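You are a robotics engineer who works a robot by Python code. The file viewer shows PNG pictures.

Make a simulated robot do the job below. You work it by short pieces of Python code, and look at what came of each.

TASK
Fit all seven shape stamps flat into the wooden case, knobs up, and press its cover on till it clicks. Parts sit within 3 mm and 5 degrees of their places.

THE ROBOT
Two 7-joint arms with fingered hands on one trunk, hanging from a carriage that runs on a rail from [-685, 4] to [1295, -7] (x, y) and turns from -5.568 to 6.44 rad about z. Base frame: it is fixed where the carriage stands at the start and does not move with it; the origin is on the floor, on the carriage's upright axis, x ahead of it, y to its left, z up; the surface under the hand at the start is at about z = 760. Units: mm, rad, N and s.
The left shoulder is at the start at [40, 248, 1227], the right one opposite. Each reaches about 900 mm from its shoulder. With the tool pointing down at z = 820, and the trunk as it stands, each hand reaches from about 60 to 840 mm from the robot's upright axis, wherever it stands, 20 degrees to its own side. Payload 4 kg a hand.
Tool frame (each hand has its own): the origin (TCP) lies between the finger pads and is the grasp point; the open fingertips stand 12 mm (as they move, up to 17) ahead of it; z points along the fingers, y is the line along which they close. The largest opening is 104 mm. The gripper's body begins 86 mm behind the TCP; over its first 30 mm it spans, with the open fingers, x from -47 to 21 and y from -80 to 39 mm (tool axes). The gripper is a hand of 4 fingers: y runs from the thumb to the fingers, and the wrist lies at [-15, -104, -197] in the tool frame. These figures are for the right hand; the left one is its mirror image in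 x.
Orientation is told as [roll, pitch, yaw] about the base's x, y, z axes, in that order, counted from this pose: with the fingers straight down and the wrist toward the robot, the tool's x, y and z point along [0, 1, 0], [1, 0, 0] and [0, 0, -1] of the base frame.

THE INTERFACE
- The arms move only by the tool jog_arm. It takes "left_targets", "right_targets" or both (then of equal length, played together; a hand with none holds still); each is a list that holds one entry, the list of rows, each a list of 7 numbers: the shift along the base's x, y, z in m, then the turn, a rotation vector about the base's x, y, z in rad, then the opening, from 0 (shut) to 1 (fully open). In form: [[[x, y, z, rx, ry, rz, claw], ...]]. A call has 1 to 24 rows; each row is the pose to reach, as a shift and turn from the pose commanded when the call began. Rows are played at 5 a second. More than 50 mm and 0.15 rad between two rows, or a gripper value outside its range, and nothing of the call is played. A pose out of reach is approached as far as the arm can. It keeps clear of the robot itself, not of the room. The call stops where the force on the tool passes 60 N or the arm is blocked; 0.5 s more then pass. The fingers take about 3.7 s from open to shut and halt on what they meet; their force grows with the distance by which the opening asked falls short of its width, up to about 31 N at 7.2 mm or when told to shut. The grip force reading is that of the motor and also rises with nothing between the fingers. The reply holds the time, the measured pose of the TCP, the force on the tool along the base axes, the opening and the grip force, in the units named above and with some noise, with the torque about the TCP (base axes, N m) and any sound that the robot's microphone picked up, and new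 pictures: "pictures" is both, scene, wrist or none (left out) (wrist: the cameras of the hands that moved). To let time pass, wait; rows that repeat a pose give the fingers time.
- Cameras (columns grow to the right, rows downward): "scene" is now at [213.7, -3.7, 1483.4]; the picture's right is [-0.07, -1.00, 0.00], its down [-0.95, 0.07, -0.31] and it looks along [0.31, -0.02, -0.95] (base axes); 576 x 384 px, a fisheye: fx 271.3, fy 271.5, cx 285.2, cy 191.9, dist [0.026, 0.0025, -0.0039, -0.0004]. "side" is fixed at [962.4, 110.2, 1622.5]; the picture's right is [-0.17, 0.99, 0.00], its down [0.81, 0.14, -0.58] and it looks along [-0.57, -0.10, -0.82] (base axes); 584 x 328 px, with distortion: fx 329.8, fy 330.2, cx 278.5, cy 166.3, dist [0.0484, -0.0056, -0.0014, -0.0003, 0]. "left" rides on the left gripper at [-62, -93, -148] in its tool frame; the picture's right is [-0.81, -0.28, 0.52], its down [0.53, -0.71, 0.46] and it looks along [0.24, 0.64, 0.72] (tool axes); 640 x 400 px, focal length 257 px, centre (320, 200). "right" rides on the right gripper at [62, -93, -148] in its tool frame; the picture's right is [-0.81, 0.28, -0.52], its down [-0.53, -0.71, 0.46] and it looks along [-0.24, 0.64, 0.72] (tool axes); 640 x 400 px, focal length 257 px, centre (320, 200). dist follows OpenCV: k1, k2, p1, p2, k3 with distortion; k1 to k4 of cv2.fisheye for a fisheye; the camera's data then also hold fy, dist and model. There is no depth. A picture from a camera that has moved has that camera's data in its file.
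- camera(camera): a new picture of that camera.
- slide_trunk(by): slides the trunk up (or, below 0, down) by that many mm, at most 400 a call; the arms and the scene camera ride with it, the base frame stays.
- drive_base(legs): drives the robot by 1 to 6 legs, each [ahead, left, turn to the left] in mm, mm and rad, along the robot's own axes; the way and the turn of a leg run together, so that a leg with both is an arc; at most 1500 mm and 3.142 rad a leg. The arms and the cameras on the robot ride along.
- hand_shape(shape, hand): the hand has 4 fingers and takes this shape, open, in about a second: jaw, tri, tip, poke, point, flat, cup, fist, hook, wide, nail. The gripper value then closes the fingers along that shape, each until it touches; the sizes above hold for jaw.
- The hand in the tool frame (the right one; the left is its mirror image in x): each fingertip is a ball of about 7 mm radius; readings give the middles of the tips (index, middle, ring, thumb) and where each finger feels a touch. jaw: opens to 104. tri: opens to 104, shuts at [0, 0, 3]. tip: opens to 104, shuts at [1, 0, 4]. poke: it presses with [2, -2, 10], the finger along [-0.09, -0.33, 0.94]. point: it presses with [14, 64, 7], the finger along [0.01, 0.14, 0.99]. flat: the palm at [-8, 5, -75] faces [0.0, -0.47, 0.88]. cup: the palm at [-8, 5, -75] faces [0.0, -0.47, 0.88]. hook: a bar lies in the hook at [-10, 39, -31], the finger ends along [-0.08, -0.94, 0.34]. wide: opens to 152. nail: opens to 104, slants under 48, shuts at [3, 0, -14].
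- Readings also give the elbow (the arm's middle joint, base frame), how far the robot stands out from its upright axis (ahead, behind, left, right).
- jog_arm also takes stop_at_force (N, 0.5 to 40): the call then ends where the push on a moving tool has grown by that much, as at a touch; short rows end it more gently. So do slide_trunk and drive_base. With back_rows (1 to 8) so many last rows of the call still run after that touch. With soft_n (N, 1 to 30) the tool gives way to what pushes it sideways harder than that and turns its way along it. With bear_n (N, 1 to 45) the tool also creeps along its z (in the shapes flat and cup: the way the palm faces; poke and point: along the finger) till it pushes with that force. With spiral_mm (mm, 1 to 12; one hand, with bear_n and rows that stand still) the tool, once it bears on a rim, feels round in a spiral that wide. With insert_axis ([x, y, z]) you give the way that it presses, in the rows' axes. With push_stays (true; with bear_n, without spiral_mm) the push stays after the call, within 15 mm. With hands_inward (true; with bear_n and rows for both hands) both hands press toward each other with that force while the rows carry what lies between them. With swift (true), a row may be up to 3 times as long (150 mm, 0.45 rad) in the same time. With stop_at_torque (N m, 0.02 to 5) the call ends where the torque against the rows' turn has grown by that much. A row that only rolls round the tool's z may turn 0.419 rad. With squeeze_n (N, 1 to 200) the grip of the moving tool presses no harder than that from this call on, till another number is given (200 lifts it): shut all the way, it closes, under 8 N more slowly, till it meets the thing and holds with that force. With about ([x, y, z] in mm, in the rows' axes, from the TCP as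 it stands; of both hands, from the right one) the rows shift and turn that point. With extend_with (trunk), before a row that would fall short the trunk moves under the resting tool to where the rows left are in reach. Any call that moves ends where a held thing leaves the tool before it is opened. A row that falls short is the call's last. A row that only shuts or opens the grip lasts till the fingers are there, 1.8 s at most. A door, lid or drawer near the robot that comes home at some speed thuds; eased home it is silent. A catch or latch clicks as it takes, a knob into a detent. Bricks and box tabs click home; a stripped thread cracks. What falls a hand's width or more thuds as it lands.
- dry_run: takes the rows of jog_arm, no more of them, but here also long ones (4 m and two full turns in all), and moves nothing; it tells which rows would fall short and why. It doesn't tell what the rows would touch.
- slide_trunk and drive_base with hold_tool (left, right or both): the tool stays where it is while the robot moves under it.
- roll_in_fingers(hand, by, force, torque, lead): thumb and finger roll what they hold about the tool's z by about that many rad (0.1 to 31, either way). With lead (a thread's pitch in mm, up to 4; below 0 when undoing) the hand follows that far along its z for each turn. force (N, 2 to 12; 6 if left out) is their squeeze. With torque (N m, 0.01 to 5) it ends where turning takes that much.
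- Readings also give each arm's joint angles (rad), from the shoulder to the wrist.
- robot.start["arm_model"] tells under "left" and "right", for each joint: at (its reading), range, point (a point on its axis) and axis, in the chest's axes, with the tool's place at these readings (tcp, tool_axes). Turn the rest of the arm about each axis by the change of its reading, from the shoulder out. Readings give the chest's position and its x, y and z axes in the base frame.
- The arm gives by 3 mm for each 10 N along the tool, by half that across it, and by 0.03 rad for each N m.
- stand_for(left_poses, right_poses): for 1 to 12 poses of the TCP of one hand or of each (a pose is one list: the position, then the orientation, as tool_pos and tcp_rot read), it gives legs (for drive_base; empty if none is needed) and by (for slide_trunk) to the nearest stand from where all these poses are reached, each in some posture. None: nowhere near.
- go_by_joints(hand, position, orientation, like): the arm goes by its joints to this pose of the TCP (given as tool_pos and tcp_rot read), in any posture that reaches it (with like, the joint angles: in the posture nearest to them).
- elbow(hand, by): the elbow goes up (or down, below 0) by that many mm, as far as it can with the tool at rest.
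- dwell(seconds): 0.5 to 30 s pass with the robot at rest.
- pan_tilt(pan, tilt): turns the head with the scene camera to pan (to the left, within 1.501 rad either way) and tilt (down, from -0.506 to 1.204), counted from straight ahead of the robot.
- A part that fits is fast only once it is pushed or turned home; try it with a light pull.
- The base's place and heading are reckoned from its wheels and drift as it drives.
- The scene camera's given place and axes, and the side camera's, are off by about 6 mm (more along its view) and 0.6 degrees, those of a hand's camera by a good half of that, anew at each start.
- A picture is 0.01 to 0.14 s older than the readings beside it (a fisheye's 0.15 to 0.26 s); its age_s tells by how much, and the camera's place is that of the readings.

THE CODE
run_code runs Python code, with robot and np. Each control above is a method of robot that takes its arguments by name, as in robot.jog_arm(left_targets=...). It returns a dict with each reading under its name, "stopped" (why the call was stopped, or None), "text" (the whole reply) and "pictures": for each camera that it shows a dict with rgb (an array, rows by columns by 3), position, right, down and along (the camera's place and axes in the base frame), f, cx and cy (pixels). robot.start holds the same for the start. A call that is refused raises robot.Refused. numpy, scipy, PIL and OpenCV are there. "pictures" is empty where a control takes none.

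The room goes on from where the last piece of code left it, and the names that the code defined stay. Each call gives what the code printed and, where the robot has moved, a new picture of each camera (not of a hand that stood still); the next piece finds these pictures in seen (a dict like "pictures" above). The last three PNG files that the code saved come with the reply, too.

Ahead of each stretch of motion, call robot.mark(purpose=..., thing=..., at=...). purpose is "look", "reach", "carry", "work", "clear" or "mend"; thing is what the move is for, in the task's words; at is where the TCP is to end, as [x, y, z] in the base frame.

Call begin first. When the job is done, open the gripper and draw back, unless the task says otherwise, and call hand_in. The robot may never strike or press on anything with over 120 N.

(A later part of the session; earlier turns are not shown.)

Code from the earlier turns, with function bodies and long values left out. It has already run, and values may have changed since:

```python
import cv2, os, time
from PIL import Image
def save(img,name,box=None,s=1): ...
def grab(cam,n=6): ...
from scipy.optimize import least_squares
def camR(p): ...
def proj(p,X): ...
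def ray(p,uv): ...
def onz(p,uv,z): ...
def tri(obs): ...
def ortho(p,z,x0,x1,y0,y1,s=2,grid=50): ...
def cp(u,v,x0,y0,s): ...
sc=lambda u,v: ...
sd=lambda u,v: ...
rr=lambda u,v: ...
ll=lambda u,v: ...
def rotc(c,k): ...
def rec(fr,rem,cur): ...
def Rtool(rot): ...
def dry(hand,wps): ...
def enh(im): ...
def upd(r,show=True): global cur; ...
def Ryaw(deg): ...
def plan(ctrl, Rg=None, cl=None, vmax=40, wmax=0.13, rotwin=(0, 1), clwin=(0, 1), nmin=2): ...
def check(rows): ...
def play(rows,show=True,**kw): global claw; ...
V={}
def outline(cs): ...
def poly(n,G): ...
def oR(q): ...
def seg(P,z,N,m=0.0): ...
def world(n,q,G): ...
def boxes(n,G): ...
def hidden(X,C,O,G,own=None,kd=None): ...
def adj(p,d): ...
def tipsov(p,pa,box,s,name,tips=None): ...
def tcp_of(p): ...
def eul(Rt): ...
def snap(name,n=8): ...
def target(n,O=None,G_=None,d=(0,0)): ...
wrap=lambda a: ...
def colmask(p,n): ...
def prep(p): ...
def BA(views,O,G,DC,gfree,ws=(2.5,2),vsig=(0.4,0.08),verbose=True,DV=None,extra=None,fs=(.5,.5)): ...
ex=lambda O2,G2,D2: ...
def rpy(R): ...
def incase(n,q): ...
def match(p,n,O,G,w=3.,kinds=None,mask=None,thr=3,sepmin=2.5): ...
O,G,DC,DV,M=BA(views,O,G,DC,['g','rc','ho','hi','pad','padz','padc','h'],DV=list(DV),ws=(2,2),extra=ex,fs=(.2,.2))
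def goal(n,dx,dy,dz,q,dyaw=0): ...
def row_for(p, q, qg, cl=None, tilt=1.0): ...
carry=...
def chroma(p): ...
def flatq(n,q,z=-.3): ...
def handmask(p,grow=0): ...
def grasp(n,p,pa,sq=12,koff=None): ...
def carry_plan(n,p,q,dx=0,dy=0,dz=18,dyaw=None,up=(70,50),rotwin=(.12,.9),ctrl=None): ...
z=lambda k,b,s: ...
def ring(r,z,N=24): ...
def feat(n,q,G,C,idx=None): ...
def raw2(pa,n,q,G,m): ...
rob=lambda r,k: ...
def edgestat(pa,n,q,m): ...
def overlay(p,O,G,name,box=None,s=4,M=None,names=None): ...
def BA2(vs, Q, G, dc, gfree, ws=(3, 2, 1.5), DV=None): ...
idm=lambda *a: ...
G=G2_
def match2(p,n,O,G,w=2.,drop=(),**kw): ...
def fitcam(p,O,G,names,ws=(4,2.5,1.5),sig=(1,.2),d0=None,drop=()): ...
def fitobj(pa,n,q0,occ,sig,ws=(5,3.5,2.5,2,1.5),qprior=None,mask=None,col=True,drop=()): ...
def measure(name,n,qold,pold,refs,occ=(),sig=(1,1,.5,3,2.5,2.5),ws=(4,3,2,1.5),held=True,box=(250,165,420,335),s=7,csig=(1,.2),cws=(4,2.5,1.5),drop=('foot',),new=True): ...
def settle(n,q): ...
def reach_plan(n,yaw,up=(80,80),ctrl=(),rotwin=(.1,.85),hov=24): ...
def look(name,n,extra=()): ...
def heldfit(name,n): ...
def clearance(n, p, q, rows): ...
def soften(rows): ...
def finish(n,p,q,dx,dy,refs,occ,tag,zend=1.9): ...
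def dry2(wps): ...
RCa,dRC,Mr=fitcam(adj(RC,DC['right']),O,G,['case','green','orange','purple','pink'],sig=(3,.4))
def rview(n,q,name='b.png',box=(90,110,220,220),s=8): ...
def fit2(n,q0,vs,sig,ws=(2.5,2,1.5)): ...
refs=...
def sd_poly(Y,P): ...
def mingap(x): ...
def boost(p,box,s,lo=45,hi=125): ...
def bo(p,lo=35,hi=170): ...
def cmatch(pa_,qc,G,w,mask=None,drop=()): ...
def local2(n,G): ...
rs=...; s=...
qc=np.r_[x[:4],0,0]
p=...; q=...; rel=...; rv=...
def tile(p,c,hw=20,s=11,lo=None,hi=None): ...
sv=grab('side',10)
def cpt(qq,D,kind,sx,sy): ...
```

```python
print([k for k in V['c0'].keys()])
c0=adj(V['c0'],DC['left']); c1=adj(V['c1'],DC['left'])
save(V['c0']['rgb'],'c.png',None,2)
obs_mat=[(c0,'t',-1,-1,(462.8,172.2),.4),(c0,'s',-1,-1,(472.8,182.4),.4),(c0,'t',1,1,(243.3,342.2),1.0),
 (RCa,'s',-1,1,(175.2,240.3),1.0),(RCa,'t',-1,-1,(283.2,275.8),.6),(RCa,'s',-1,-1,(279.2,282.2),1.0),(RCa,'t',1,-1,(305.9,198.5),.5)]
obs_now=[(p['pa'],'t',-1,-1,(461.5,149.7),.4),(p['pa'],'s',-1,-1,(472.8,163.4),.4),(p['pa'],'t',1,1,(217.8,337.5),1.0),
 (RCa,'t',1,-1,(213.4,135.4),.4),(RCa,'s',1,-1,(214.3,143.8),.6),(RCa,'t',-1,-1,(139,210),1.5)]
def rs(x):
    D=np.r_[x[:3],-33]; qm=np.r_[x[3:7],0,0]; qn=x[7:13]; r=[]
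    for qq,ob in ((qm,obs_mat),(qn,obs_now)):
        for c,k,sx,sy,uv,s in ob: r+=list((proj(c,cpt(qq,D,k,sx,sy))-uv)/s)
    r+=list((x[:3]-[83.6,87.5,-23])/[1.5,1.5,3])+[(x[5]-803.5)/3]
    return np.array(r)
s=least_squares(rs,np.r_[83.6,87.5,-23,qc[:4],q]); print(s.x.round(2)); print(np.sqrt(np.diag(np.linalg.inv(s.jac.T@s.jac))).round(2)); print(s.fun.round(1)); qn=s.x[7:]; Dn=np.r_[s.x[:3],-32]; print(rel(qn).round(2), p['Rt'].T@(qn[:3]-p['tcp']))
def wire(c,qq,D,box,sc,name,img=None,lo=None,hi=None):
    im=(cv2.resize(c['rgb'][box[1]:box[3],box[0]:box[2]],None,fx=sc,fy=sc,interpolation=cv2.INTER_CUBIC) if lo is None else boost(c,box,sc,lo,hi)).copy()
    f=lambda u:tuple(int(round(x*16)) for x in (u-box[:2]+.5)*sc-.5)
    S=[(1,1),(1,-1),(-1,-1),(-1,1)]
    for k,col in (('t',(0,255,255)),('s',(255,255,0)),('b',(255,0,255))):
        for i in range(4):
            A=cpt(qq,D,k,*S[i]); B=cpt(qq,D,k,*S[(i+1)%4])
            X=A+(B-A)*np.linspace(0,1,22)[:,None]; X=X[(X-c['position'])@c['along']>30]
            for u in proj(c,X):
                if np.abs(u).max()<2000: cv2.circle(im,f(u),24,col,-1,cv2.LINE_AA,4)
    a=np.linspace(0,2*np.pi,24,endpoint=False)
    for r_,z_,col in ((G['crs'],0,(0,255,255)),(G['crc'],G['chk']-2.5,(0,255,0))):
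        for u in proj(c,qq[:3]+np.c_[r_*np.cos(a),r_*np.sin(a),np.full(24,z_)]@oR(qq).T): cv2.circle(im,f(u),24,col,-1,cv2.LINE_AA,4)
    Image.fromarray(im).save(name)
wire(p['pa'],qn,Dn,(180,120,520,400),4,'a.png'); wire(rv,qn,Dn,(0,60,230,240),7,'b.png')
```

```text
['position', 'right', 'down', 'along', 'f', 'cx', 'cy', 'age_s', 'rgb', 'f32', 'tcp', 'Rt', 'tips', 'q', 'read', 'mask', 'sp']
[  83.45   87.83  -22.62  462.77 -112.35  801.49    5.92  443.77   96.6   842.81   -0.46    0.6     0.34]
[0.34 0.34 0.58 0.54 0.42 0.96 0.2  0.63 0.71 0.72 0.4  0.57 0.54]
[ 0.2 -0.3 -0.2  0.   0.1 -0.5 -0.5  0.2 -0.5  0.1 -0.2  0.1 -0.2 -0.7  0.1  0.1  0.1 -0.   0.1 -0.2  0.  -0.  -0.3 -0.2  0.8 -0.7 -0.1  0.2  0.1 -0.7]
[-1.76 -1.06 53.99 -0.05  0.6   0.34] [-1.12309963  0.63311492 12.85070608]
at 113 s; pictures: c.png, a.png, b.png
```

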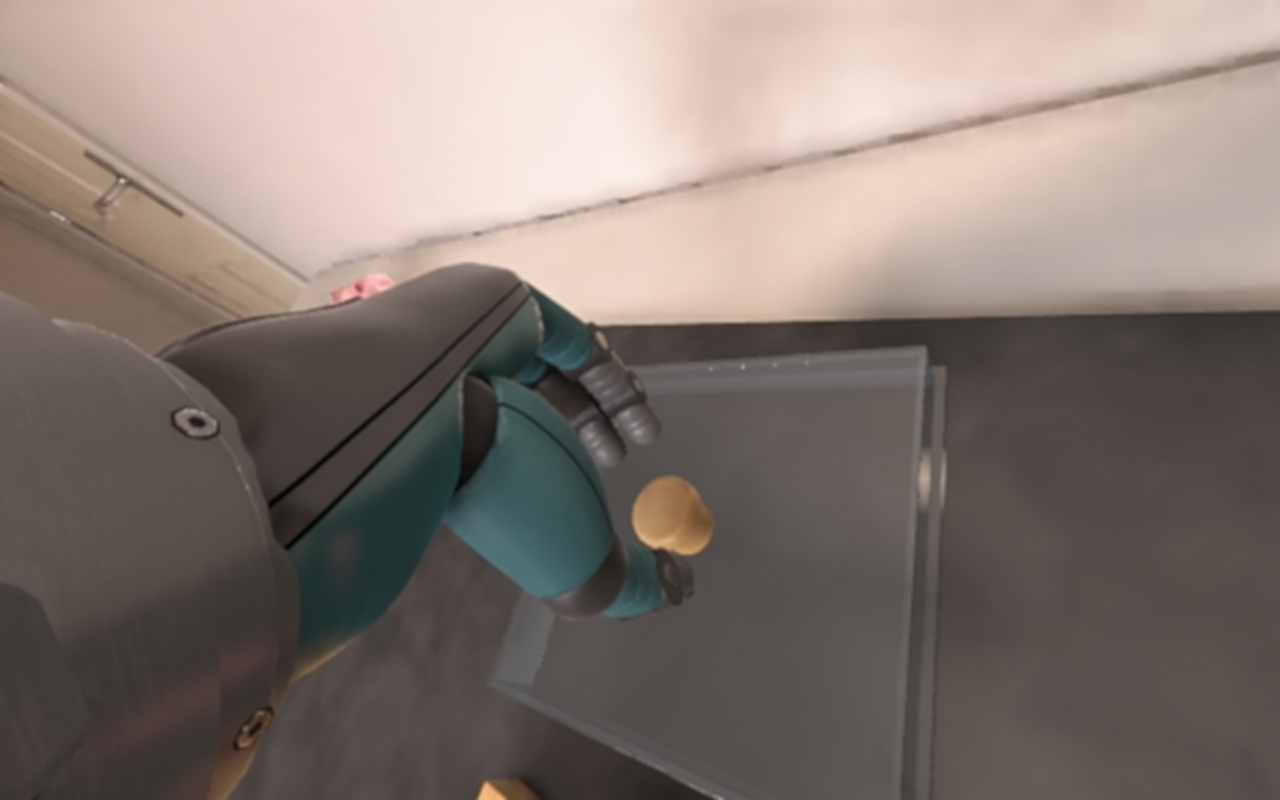

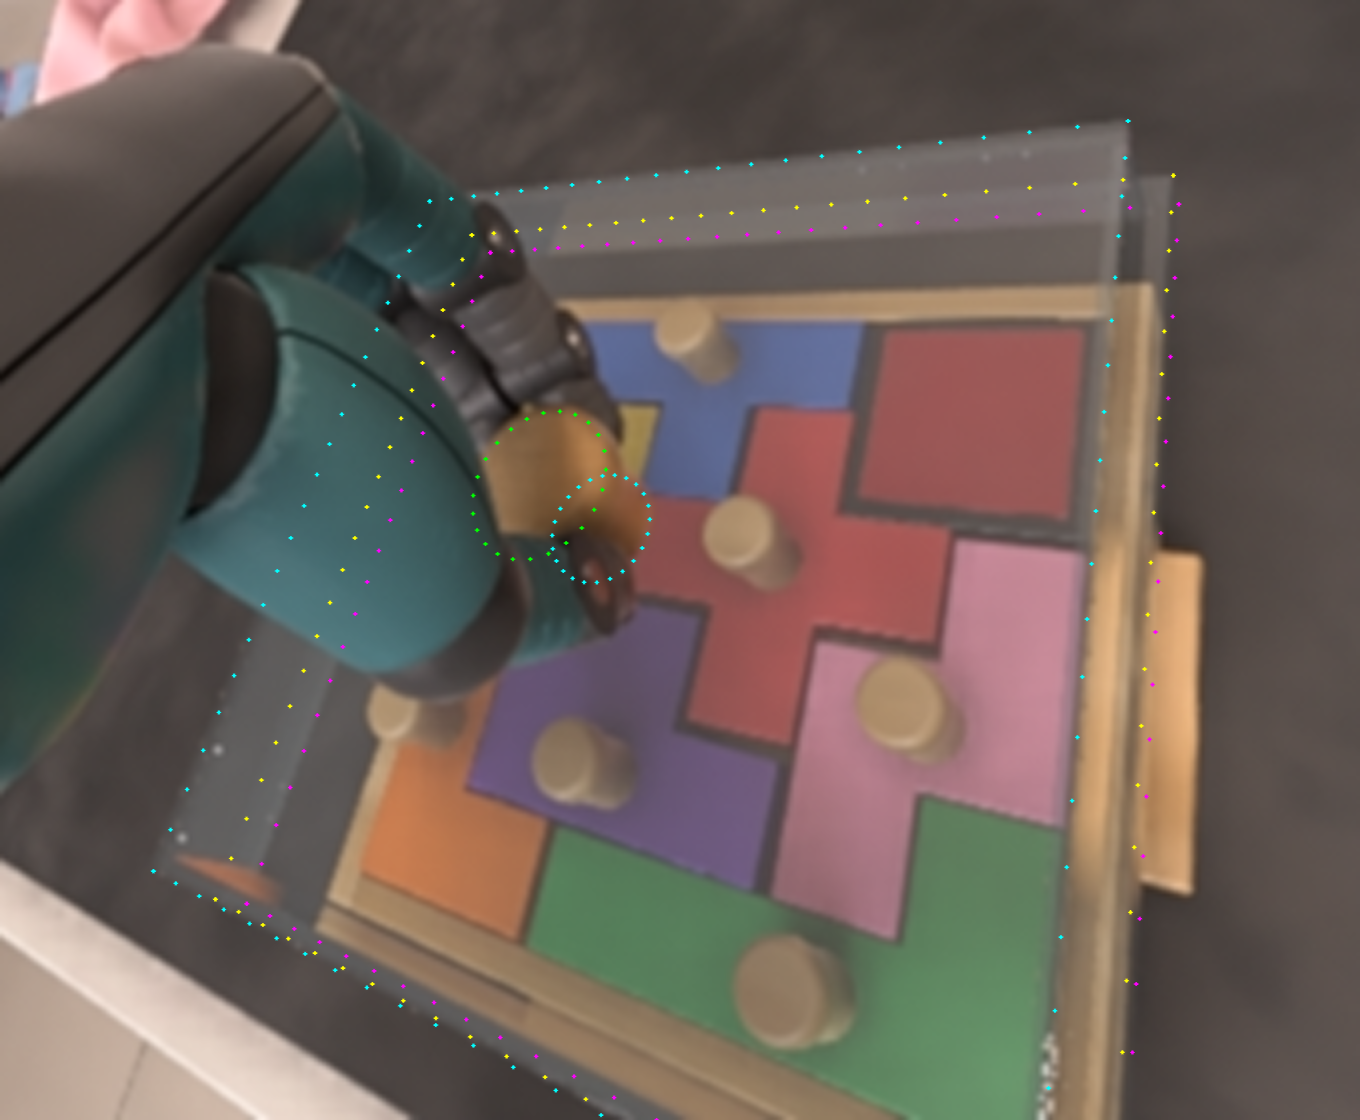

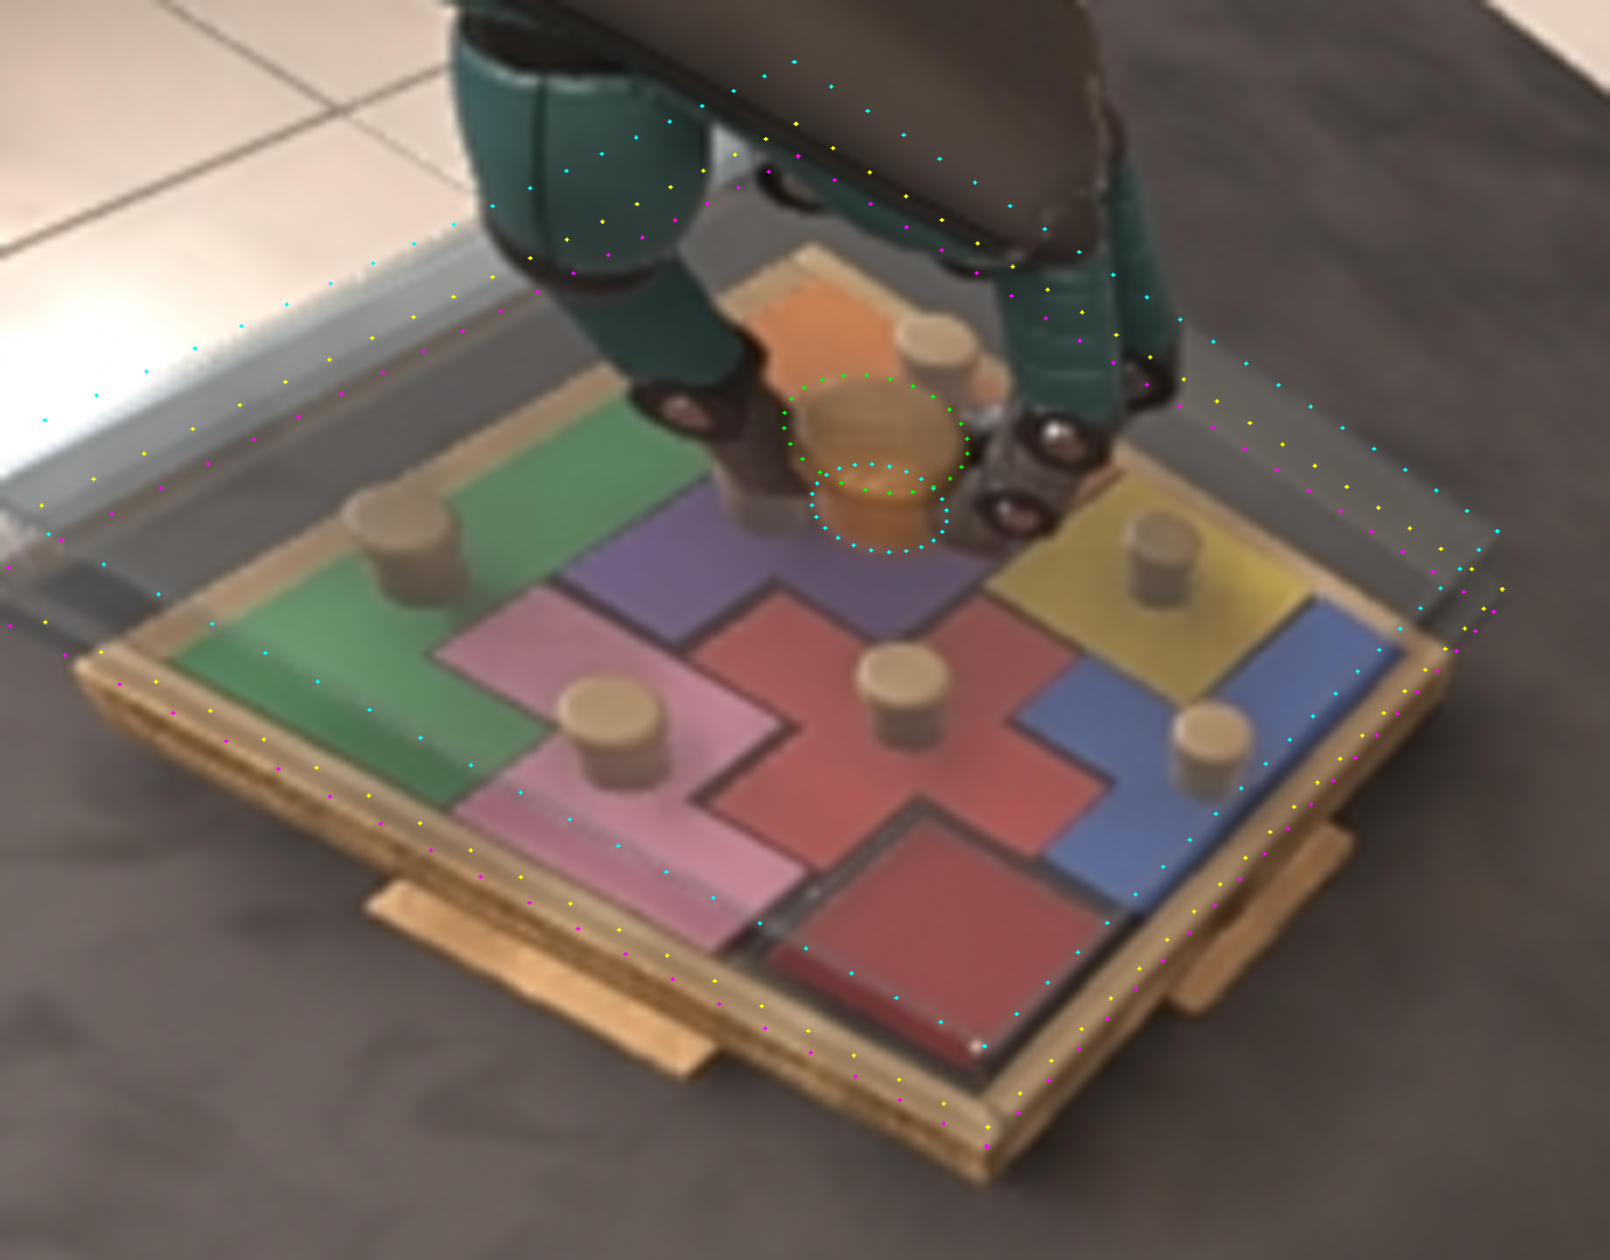

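```python
from scipy.ndimage import map_coordinates, gaussian_filter1d
SD={'+x':(1,0),'-x':(-1,0),'+y':(0,1),'-y':(0,-1)}
def strip(c,qq,h,z,side,W=7,ka=4,kd=12):
    n=np.array([*SD[side],0.]); t=np.array([abs(n[1]),abs(n[0]),0.])
    a=np.arange(-95*ka,95*ka)/ka; d=np.arange(W*kd,-W*kd-1,-1)/kd
    X=n*(h+d)[:,None,None]+t*a[None,:,None]+[0,0,z]; X=qq[:3]+X@oR(qq).T; u=proj(c,X)
    return np.stack([map_coordinates(c['f32'][...,k],[u[...,1],u[...,0]],order=3,cval=0) for k in range(3)],-1)
def strips(c,qq,D,name,lo=45,hi=170):
    cols=[]
    for k,h,z in (('t',D[0],0),('s',D[1],D[2])):
        col=[]
        for sd in SD:
            im=np.clip((strip(c,qq,h,z,sd)-lo)/(hi-lo)*255,0,255).astype(np.uint8).copy()
            m=im.shape[0]//2; im[m,::8]=(0,255,255); im[m,1::8]=(0,255,255)
            cv2.putText(im,k+sd,(4,16),0,.6,(255,255,0),1); im[-2:]=255; im[:,-2:]=255; col.append(im)
        cols.append(np.vstack(col))
    Image.fromarray(np.hstack(cols)).save(name)
strips(p['pa'],qn,Dn,'a.png'); strips(rv,qn,Dn,'b.png')
```

```text
at 113 s; pictures: a.png, b.png
```

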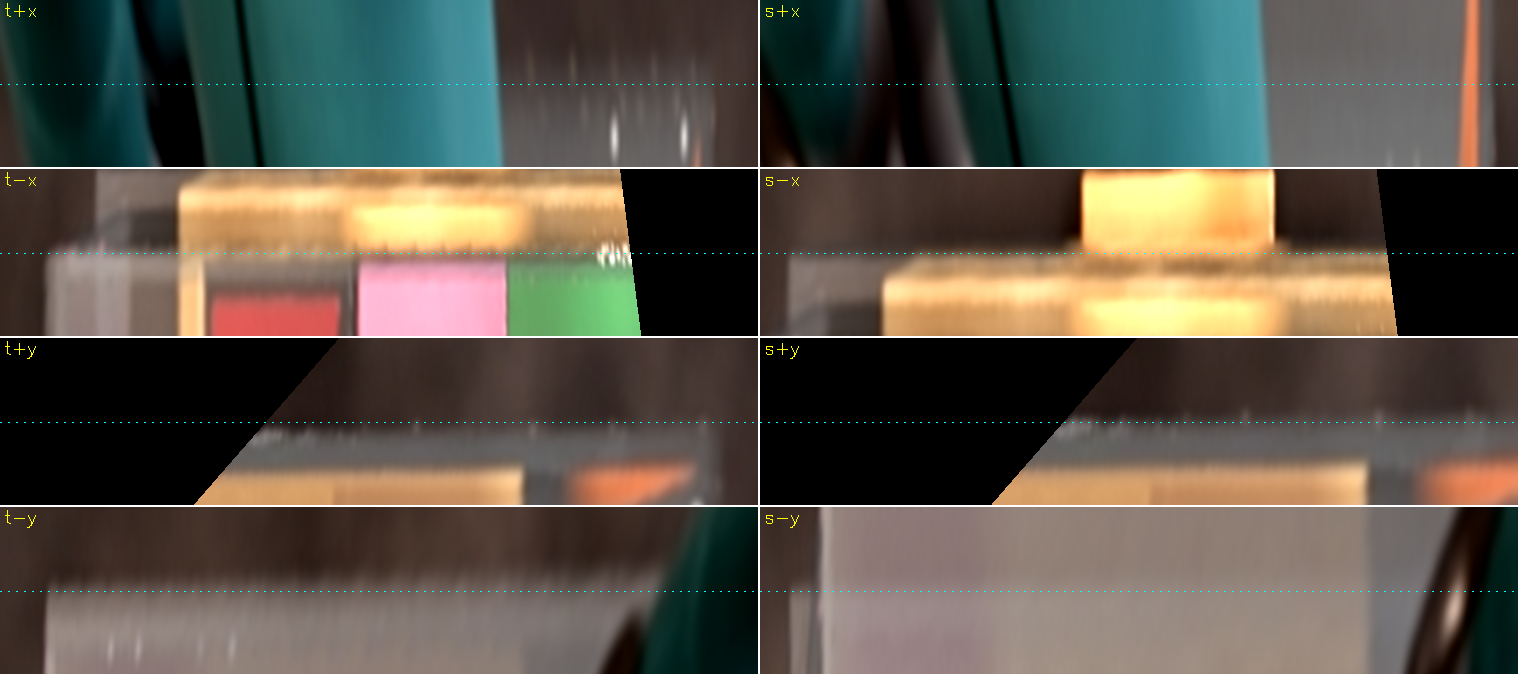

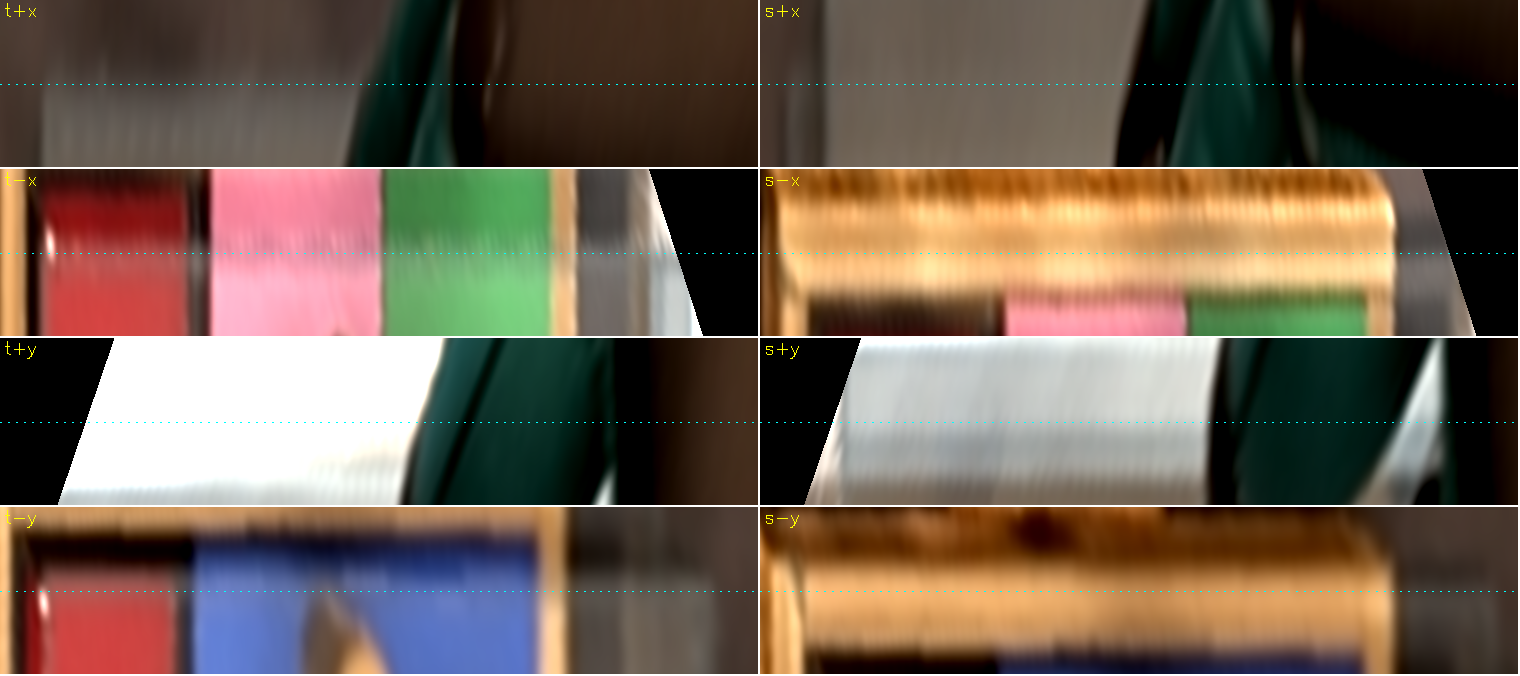

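```python
def lpt(qq,D,k,side,a,d=0):
    h,z={'t':(D[0],0),'s':(D[1],D[2]),'b':(D[1],D[3])}[k]; n=np.array([*SD[side],0.]); t=np.array([abs(n[1]),abs(n[0]),0.])
    return qq[:3]+oR(qq)@(n*(h+d)+t*a+[0,0,z])
def mkl(c,qq,D,L): return [(c,k,sd,ray(c,proj(c,lpt(qq,D,k,sd,a,d)))[0],sg) for k,sd,a,d,sg in L]
def lres(qq,D,LL):
    r=[]
    for c,k,sd,dv,sg in LL:
        h,z={'t':(D[0],0),'s':(D[1],D[2]),'b':(D[1],D[3])}[k]; R=oR(qq); o=R.T@(c['position']-qq[:3]); d=R.T@dv; X=o+d*(z-o[2])/d[2]
        r.append((X[:2]@SD[sd]-h)/sg)
    return np.array(r)
LL=mkl(p['pa'],qn,Dn,[('t','+x',45,0,1),('t','+x',75,0.2,1),('t','-x',-80,.6,.4),('t','-x',58,.8,.4),('s','+y',-17,.25,.3),('s','+y',80,0,.3),('t','-y',-80,.25,.4),('t','-y',60,.9,.5),('s','-x',-83,0,.4),('s','-x',55,.3,.5)])
LL+=mkl(rv,qn,Dn,[('t','+x',-75,0,1),('t','+x',-10,0,1),('t','-x',-65,1.3,.7),('t','-x',20,1.2,.7),('t','+y',0,-2.5,1.2),('t','-y',-65,1.4,.6),('t','-y',65,1.9,.6)])
s2=least_squares(lambda x:np.r_[rs(x),lres(x[7:],np.r_[x[:3],-32],LL)],s.x); print(s2.x.round(2)); print(np.sqrt(np.diag(np.linalg.inv(s2.jac.T@s2.jac))).round(2)); print(s2.fun.round(1))
q2=s2.x[7:].copy(); D2=np.r_[s2.x[:3],-31]; print(rel(q2).round(2), p['Rt'].T@(q2[:3]-p['tcp']))
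strips(p['pa'],q2,D2,'a.png'); strips(rv,q2,D2,'b.png',40,255)
wire(rv,q2,D2,(95,100,155,150),16,'c.png'); wire(p['pa'],q2,D2,(290,215,350,265),16,'d.png')
Image.fromarray(np.hstack([np.array(Image.open('c.png')),np.array(Image.open('d.png'))])).save('c.png')
import os; os.remove('d.png')
```

```text
[  83.84   88.16  -22.45  463.25 -112.4   800.73    5.9   443.85   96.16  842.11   -0.33    0.68    0.04]
[0.22 0.23 0.48 0.43 0.42 0.81 0.19 0.31 0.26 0.43 0.11 0.28 0.19]
[ 0.3 -0.1 -0.4 -0.1 -0.1 -0.4 -0.6  0.2 -0.4  0.4 -0.1  0.2  0.  -0.7  1.3 -0.   0.4 -0.4 -0.1 -0.1  1.3  0.3  0.5 -0.2  1.3 -0.1  0.2  0.4  0.2 -0.9 -0.2
  0.1  0.7  0.5  1.6 -0.4  0.6  1.2 -0.2 -0.1 -0.3 -0.3  1.   0.6 -1.7  0.2  1.8]
[-1.67 -1.51 53.3   0.08  0.68  0.04] [-1.31278434  1.01292299 13.55738915]
at 113 s; pictures: a.png, b.png, c.png
```

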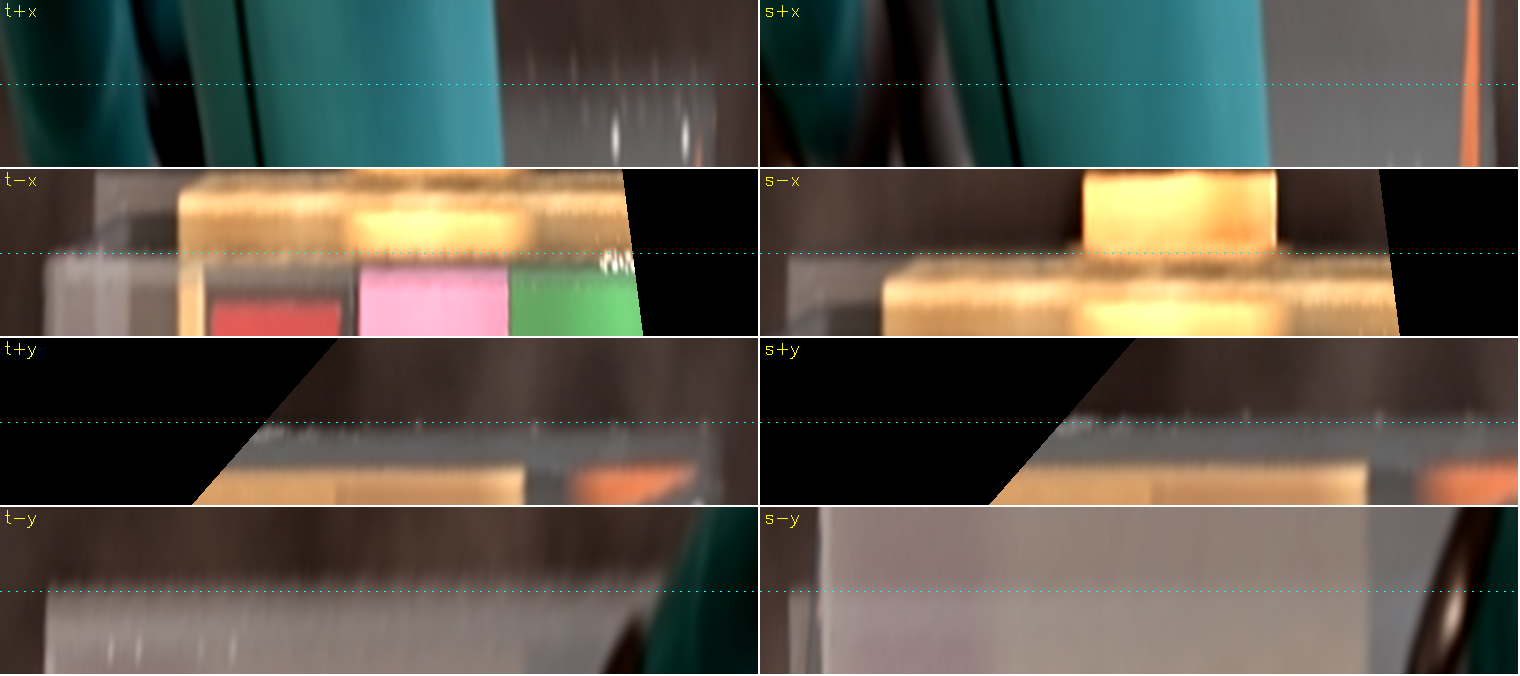

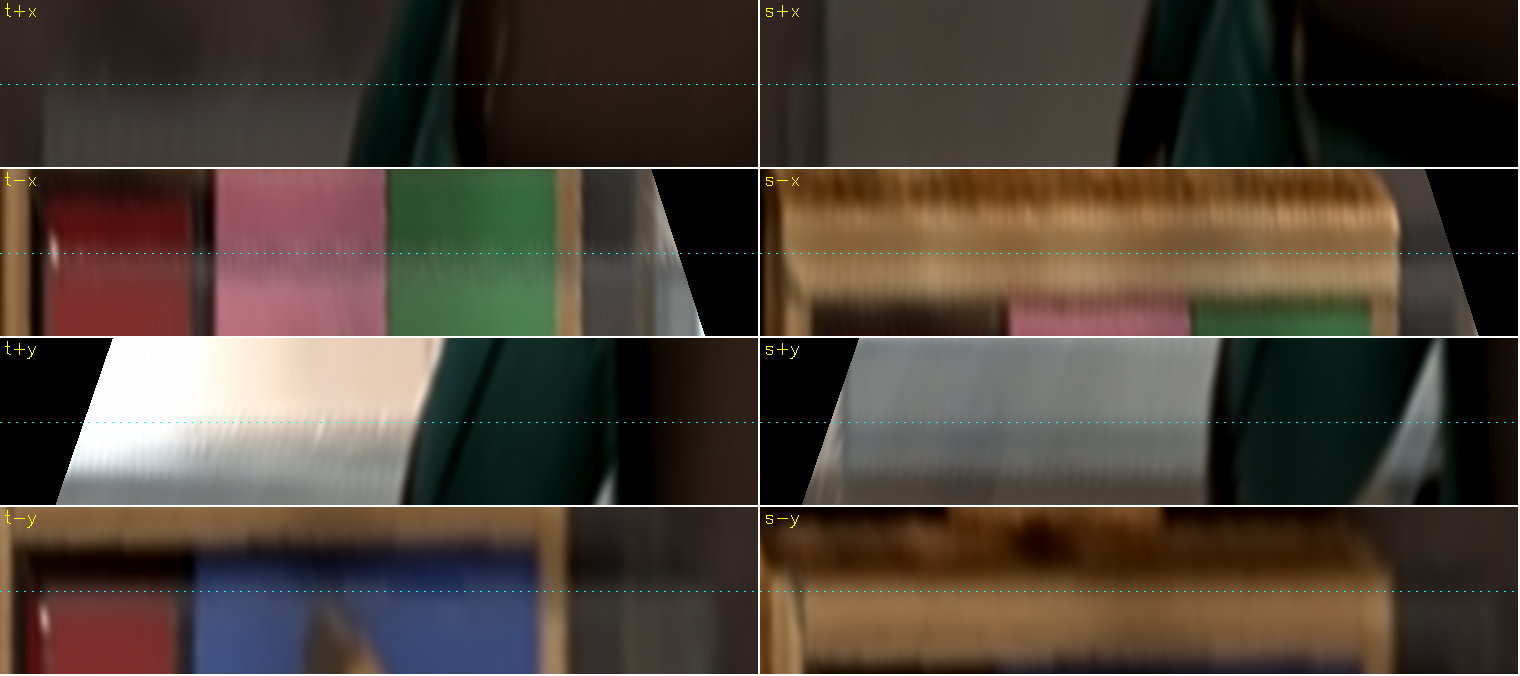

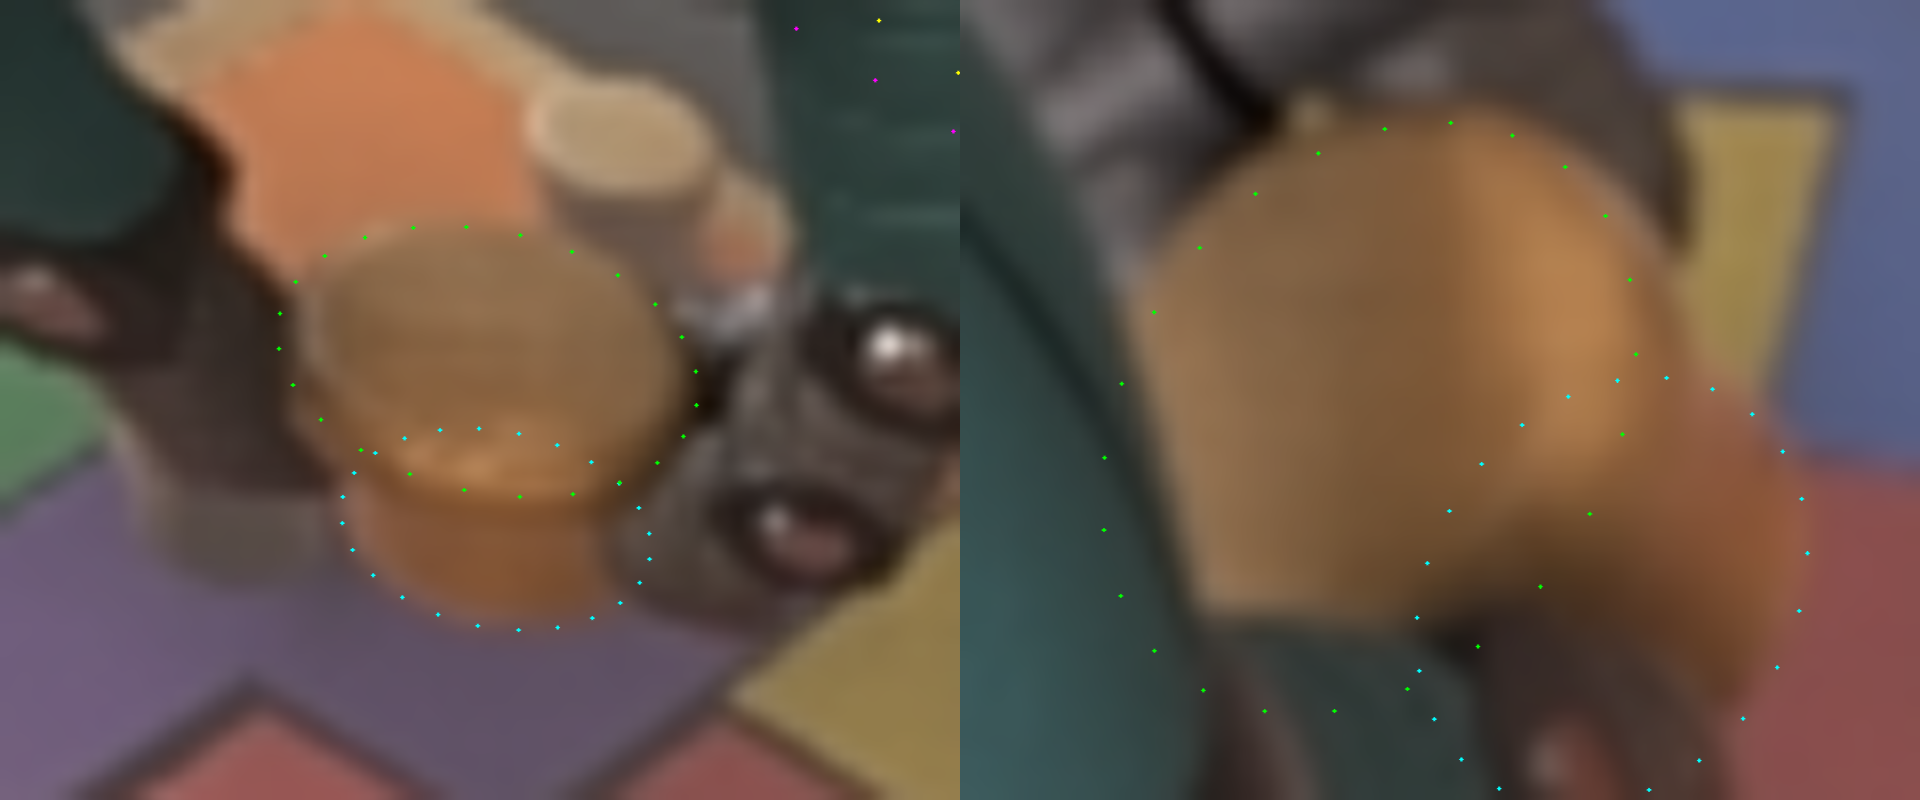

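```python
qg=O['case'].copy(); qg[2]+=34.5
r1=np.array(row_for(p,q2,qg)); print(r1)
rows=[]
for fz,fl in ((.2,.35),(.5,.7),(.8,.95),(1,1)):
    rows.append([r1[0]*fl,r1[1]*fl,r1[2]*fz,*(r1[3:6]*fl),0.0])
rows=[[float(x) for x in r] for r in rows]
robot.mark(purpose='carry',thing='cover of the case',at=[446.3,100.9,827.0])
r=play(rows,stop_at_force=4)
def csnap(name,qold,pold):
    p=snap(name); p0=adj(p,DC['left'])
    mk=handmask(p); cv2.circle(mk,(322,243),27,255,-1); p['mask']=mk
    pa,d,Mc=fitcam(p0,O,G,refs,ws=(5,3.5,2.5,1.5),sig=(1.5,.2),drop=('in','pbot')); p['pa']=pa
    dR=pa['R']@p0['R'].T; p['tcp']=pa['position']+dR@(p['tcp']-p0['position']); p['Rt']=dR@p['Rt']
    q0=carry(qold,pold,p); print('predicted',rel(q0).round(2))
    r=grab('right',8); prep(r); r={**RCa,'rgb':r['rgb'],'f32':r['f32'],'sp':r['sp']}; p['rv']=r
    return p,q0
p3,q3=csnap('c3',q2,p)
wire(p3['pa'],q3,D2,(180,120,520,400),4,'a.png'); wire(p3['rv'],q3,D2,(0,60,230,240),7,'b.png'); strips(p3['rv'],q3,D2,'c.png',40,200)
```

```text
[ 0.00167333  0.00165262 -0.0188279  -0.01184324 -0.00066921 -0.00134713  0.        ]
time_s: 114.5
left_tool_pos: [445.0, 100.4, 837.0]
left_tcp_rot: [-0.006, -0.048, -0.95]
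left_wrist_force: [-0.1, -0.3, -2.1]
left_wrist_torque: [-0.01, 0.01, 0.0]
left_opening: 13.8
left_gripper_force: 22.3
left_shape: tri
left_fingertips: [[-9.2, 14.4, 3.8], [8.8, 13.5, 2.7], [24.8, -3.8, -66.3], [0.0, -14.1, 3.3]]
left_touch: [[-7.1, 12.7, 0.4], [5.8, 10.4, 4.0], -, [-1.5, -11.5, 1.4]]
left_joint angles: [0.97, 0.543, -1.161, 1.278, 1.332, -0.836, -0.408]
left_elbow: [98.0, 392.5, 1071.9]
left joints allow a turn about the tool's z of: [1.047, -2.618]
robot x, y, heading: [-190.0, 4.8, 0.007]
stands out: [690.0, 94.0, 472.0, 324.0]
chest position: [-191.1, 1.0, 1226.5]
c3 tcp [445.02 100.42 837.22] rot [ -0.38  -2.88 -54.39]
cam [-0.35 -0.42  1.21 -0.06  0.03 -0.04] [('case', 88, 0.11), ('green', 44, 0.24), ('orange', 31, 0.11), ('purple', 53, 0.34), ('pink', 60, 0.64), ('blue', 74, 0.22), ('yellow', 8, 0.58)]
predicted [ 0.18 -0.05 34.34 -0.53  0.06 -0.01]
at 114 s; pictures: scene, left, side, a.png, b.png, c.png
```

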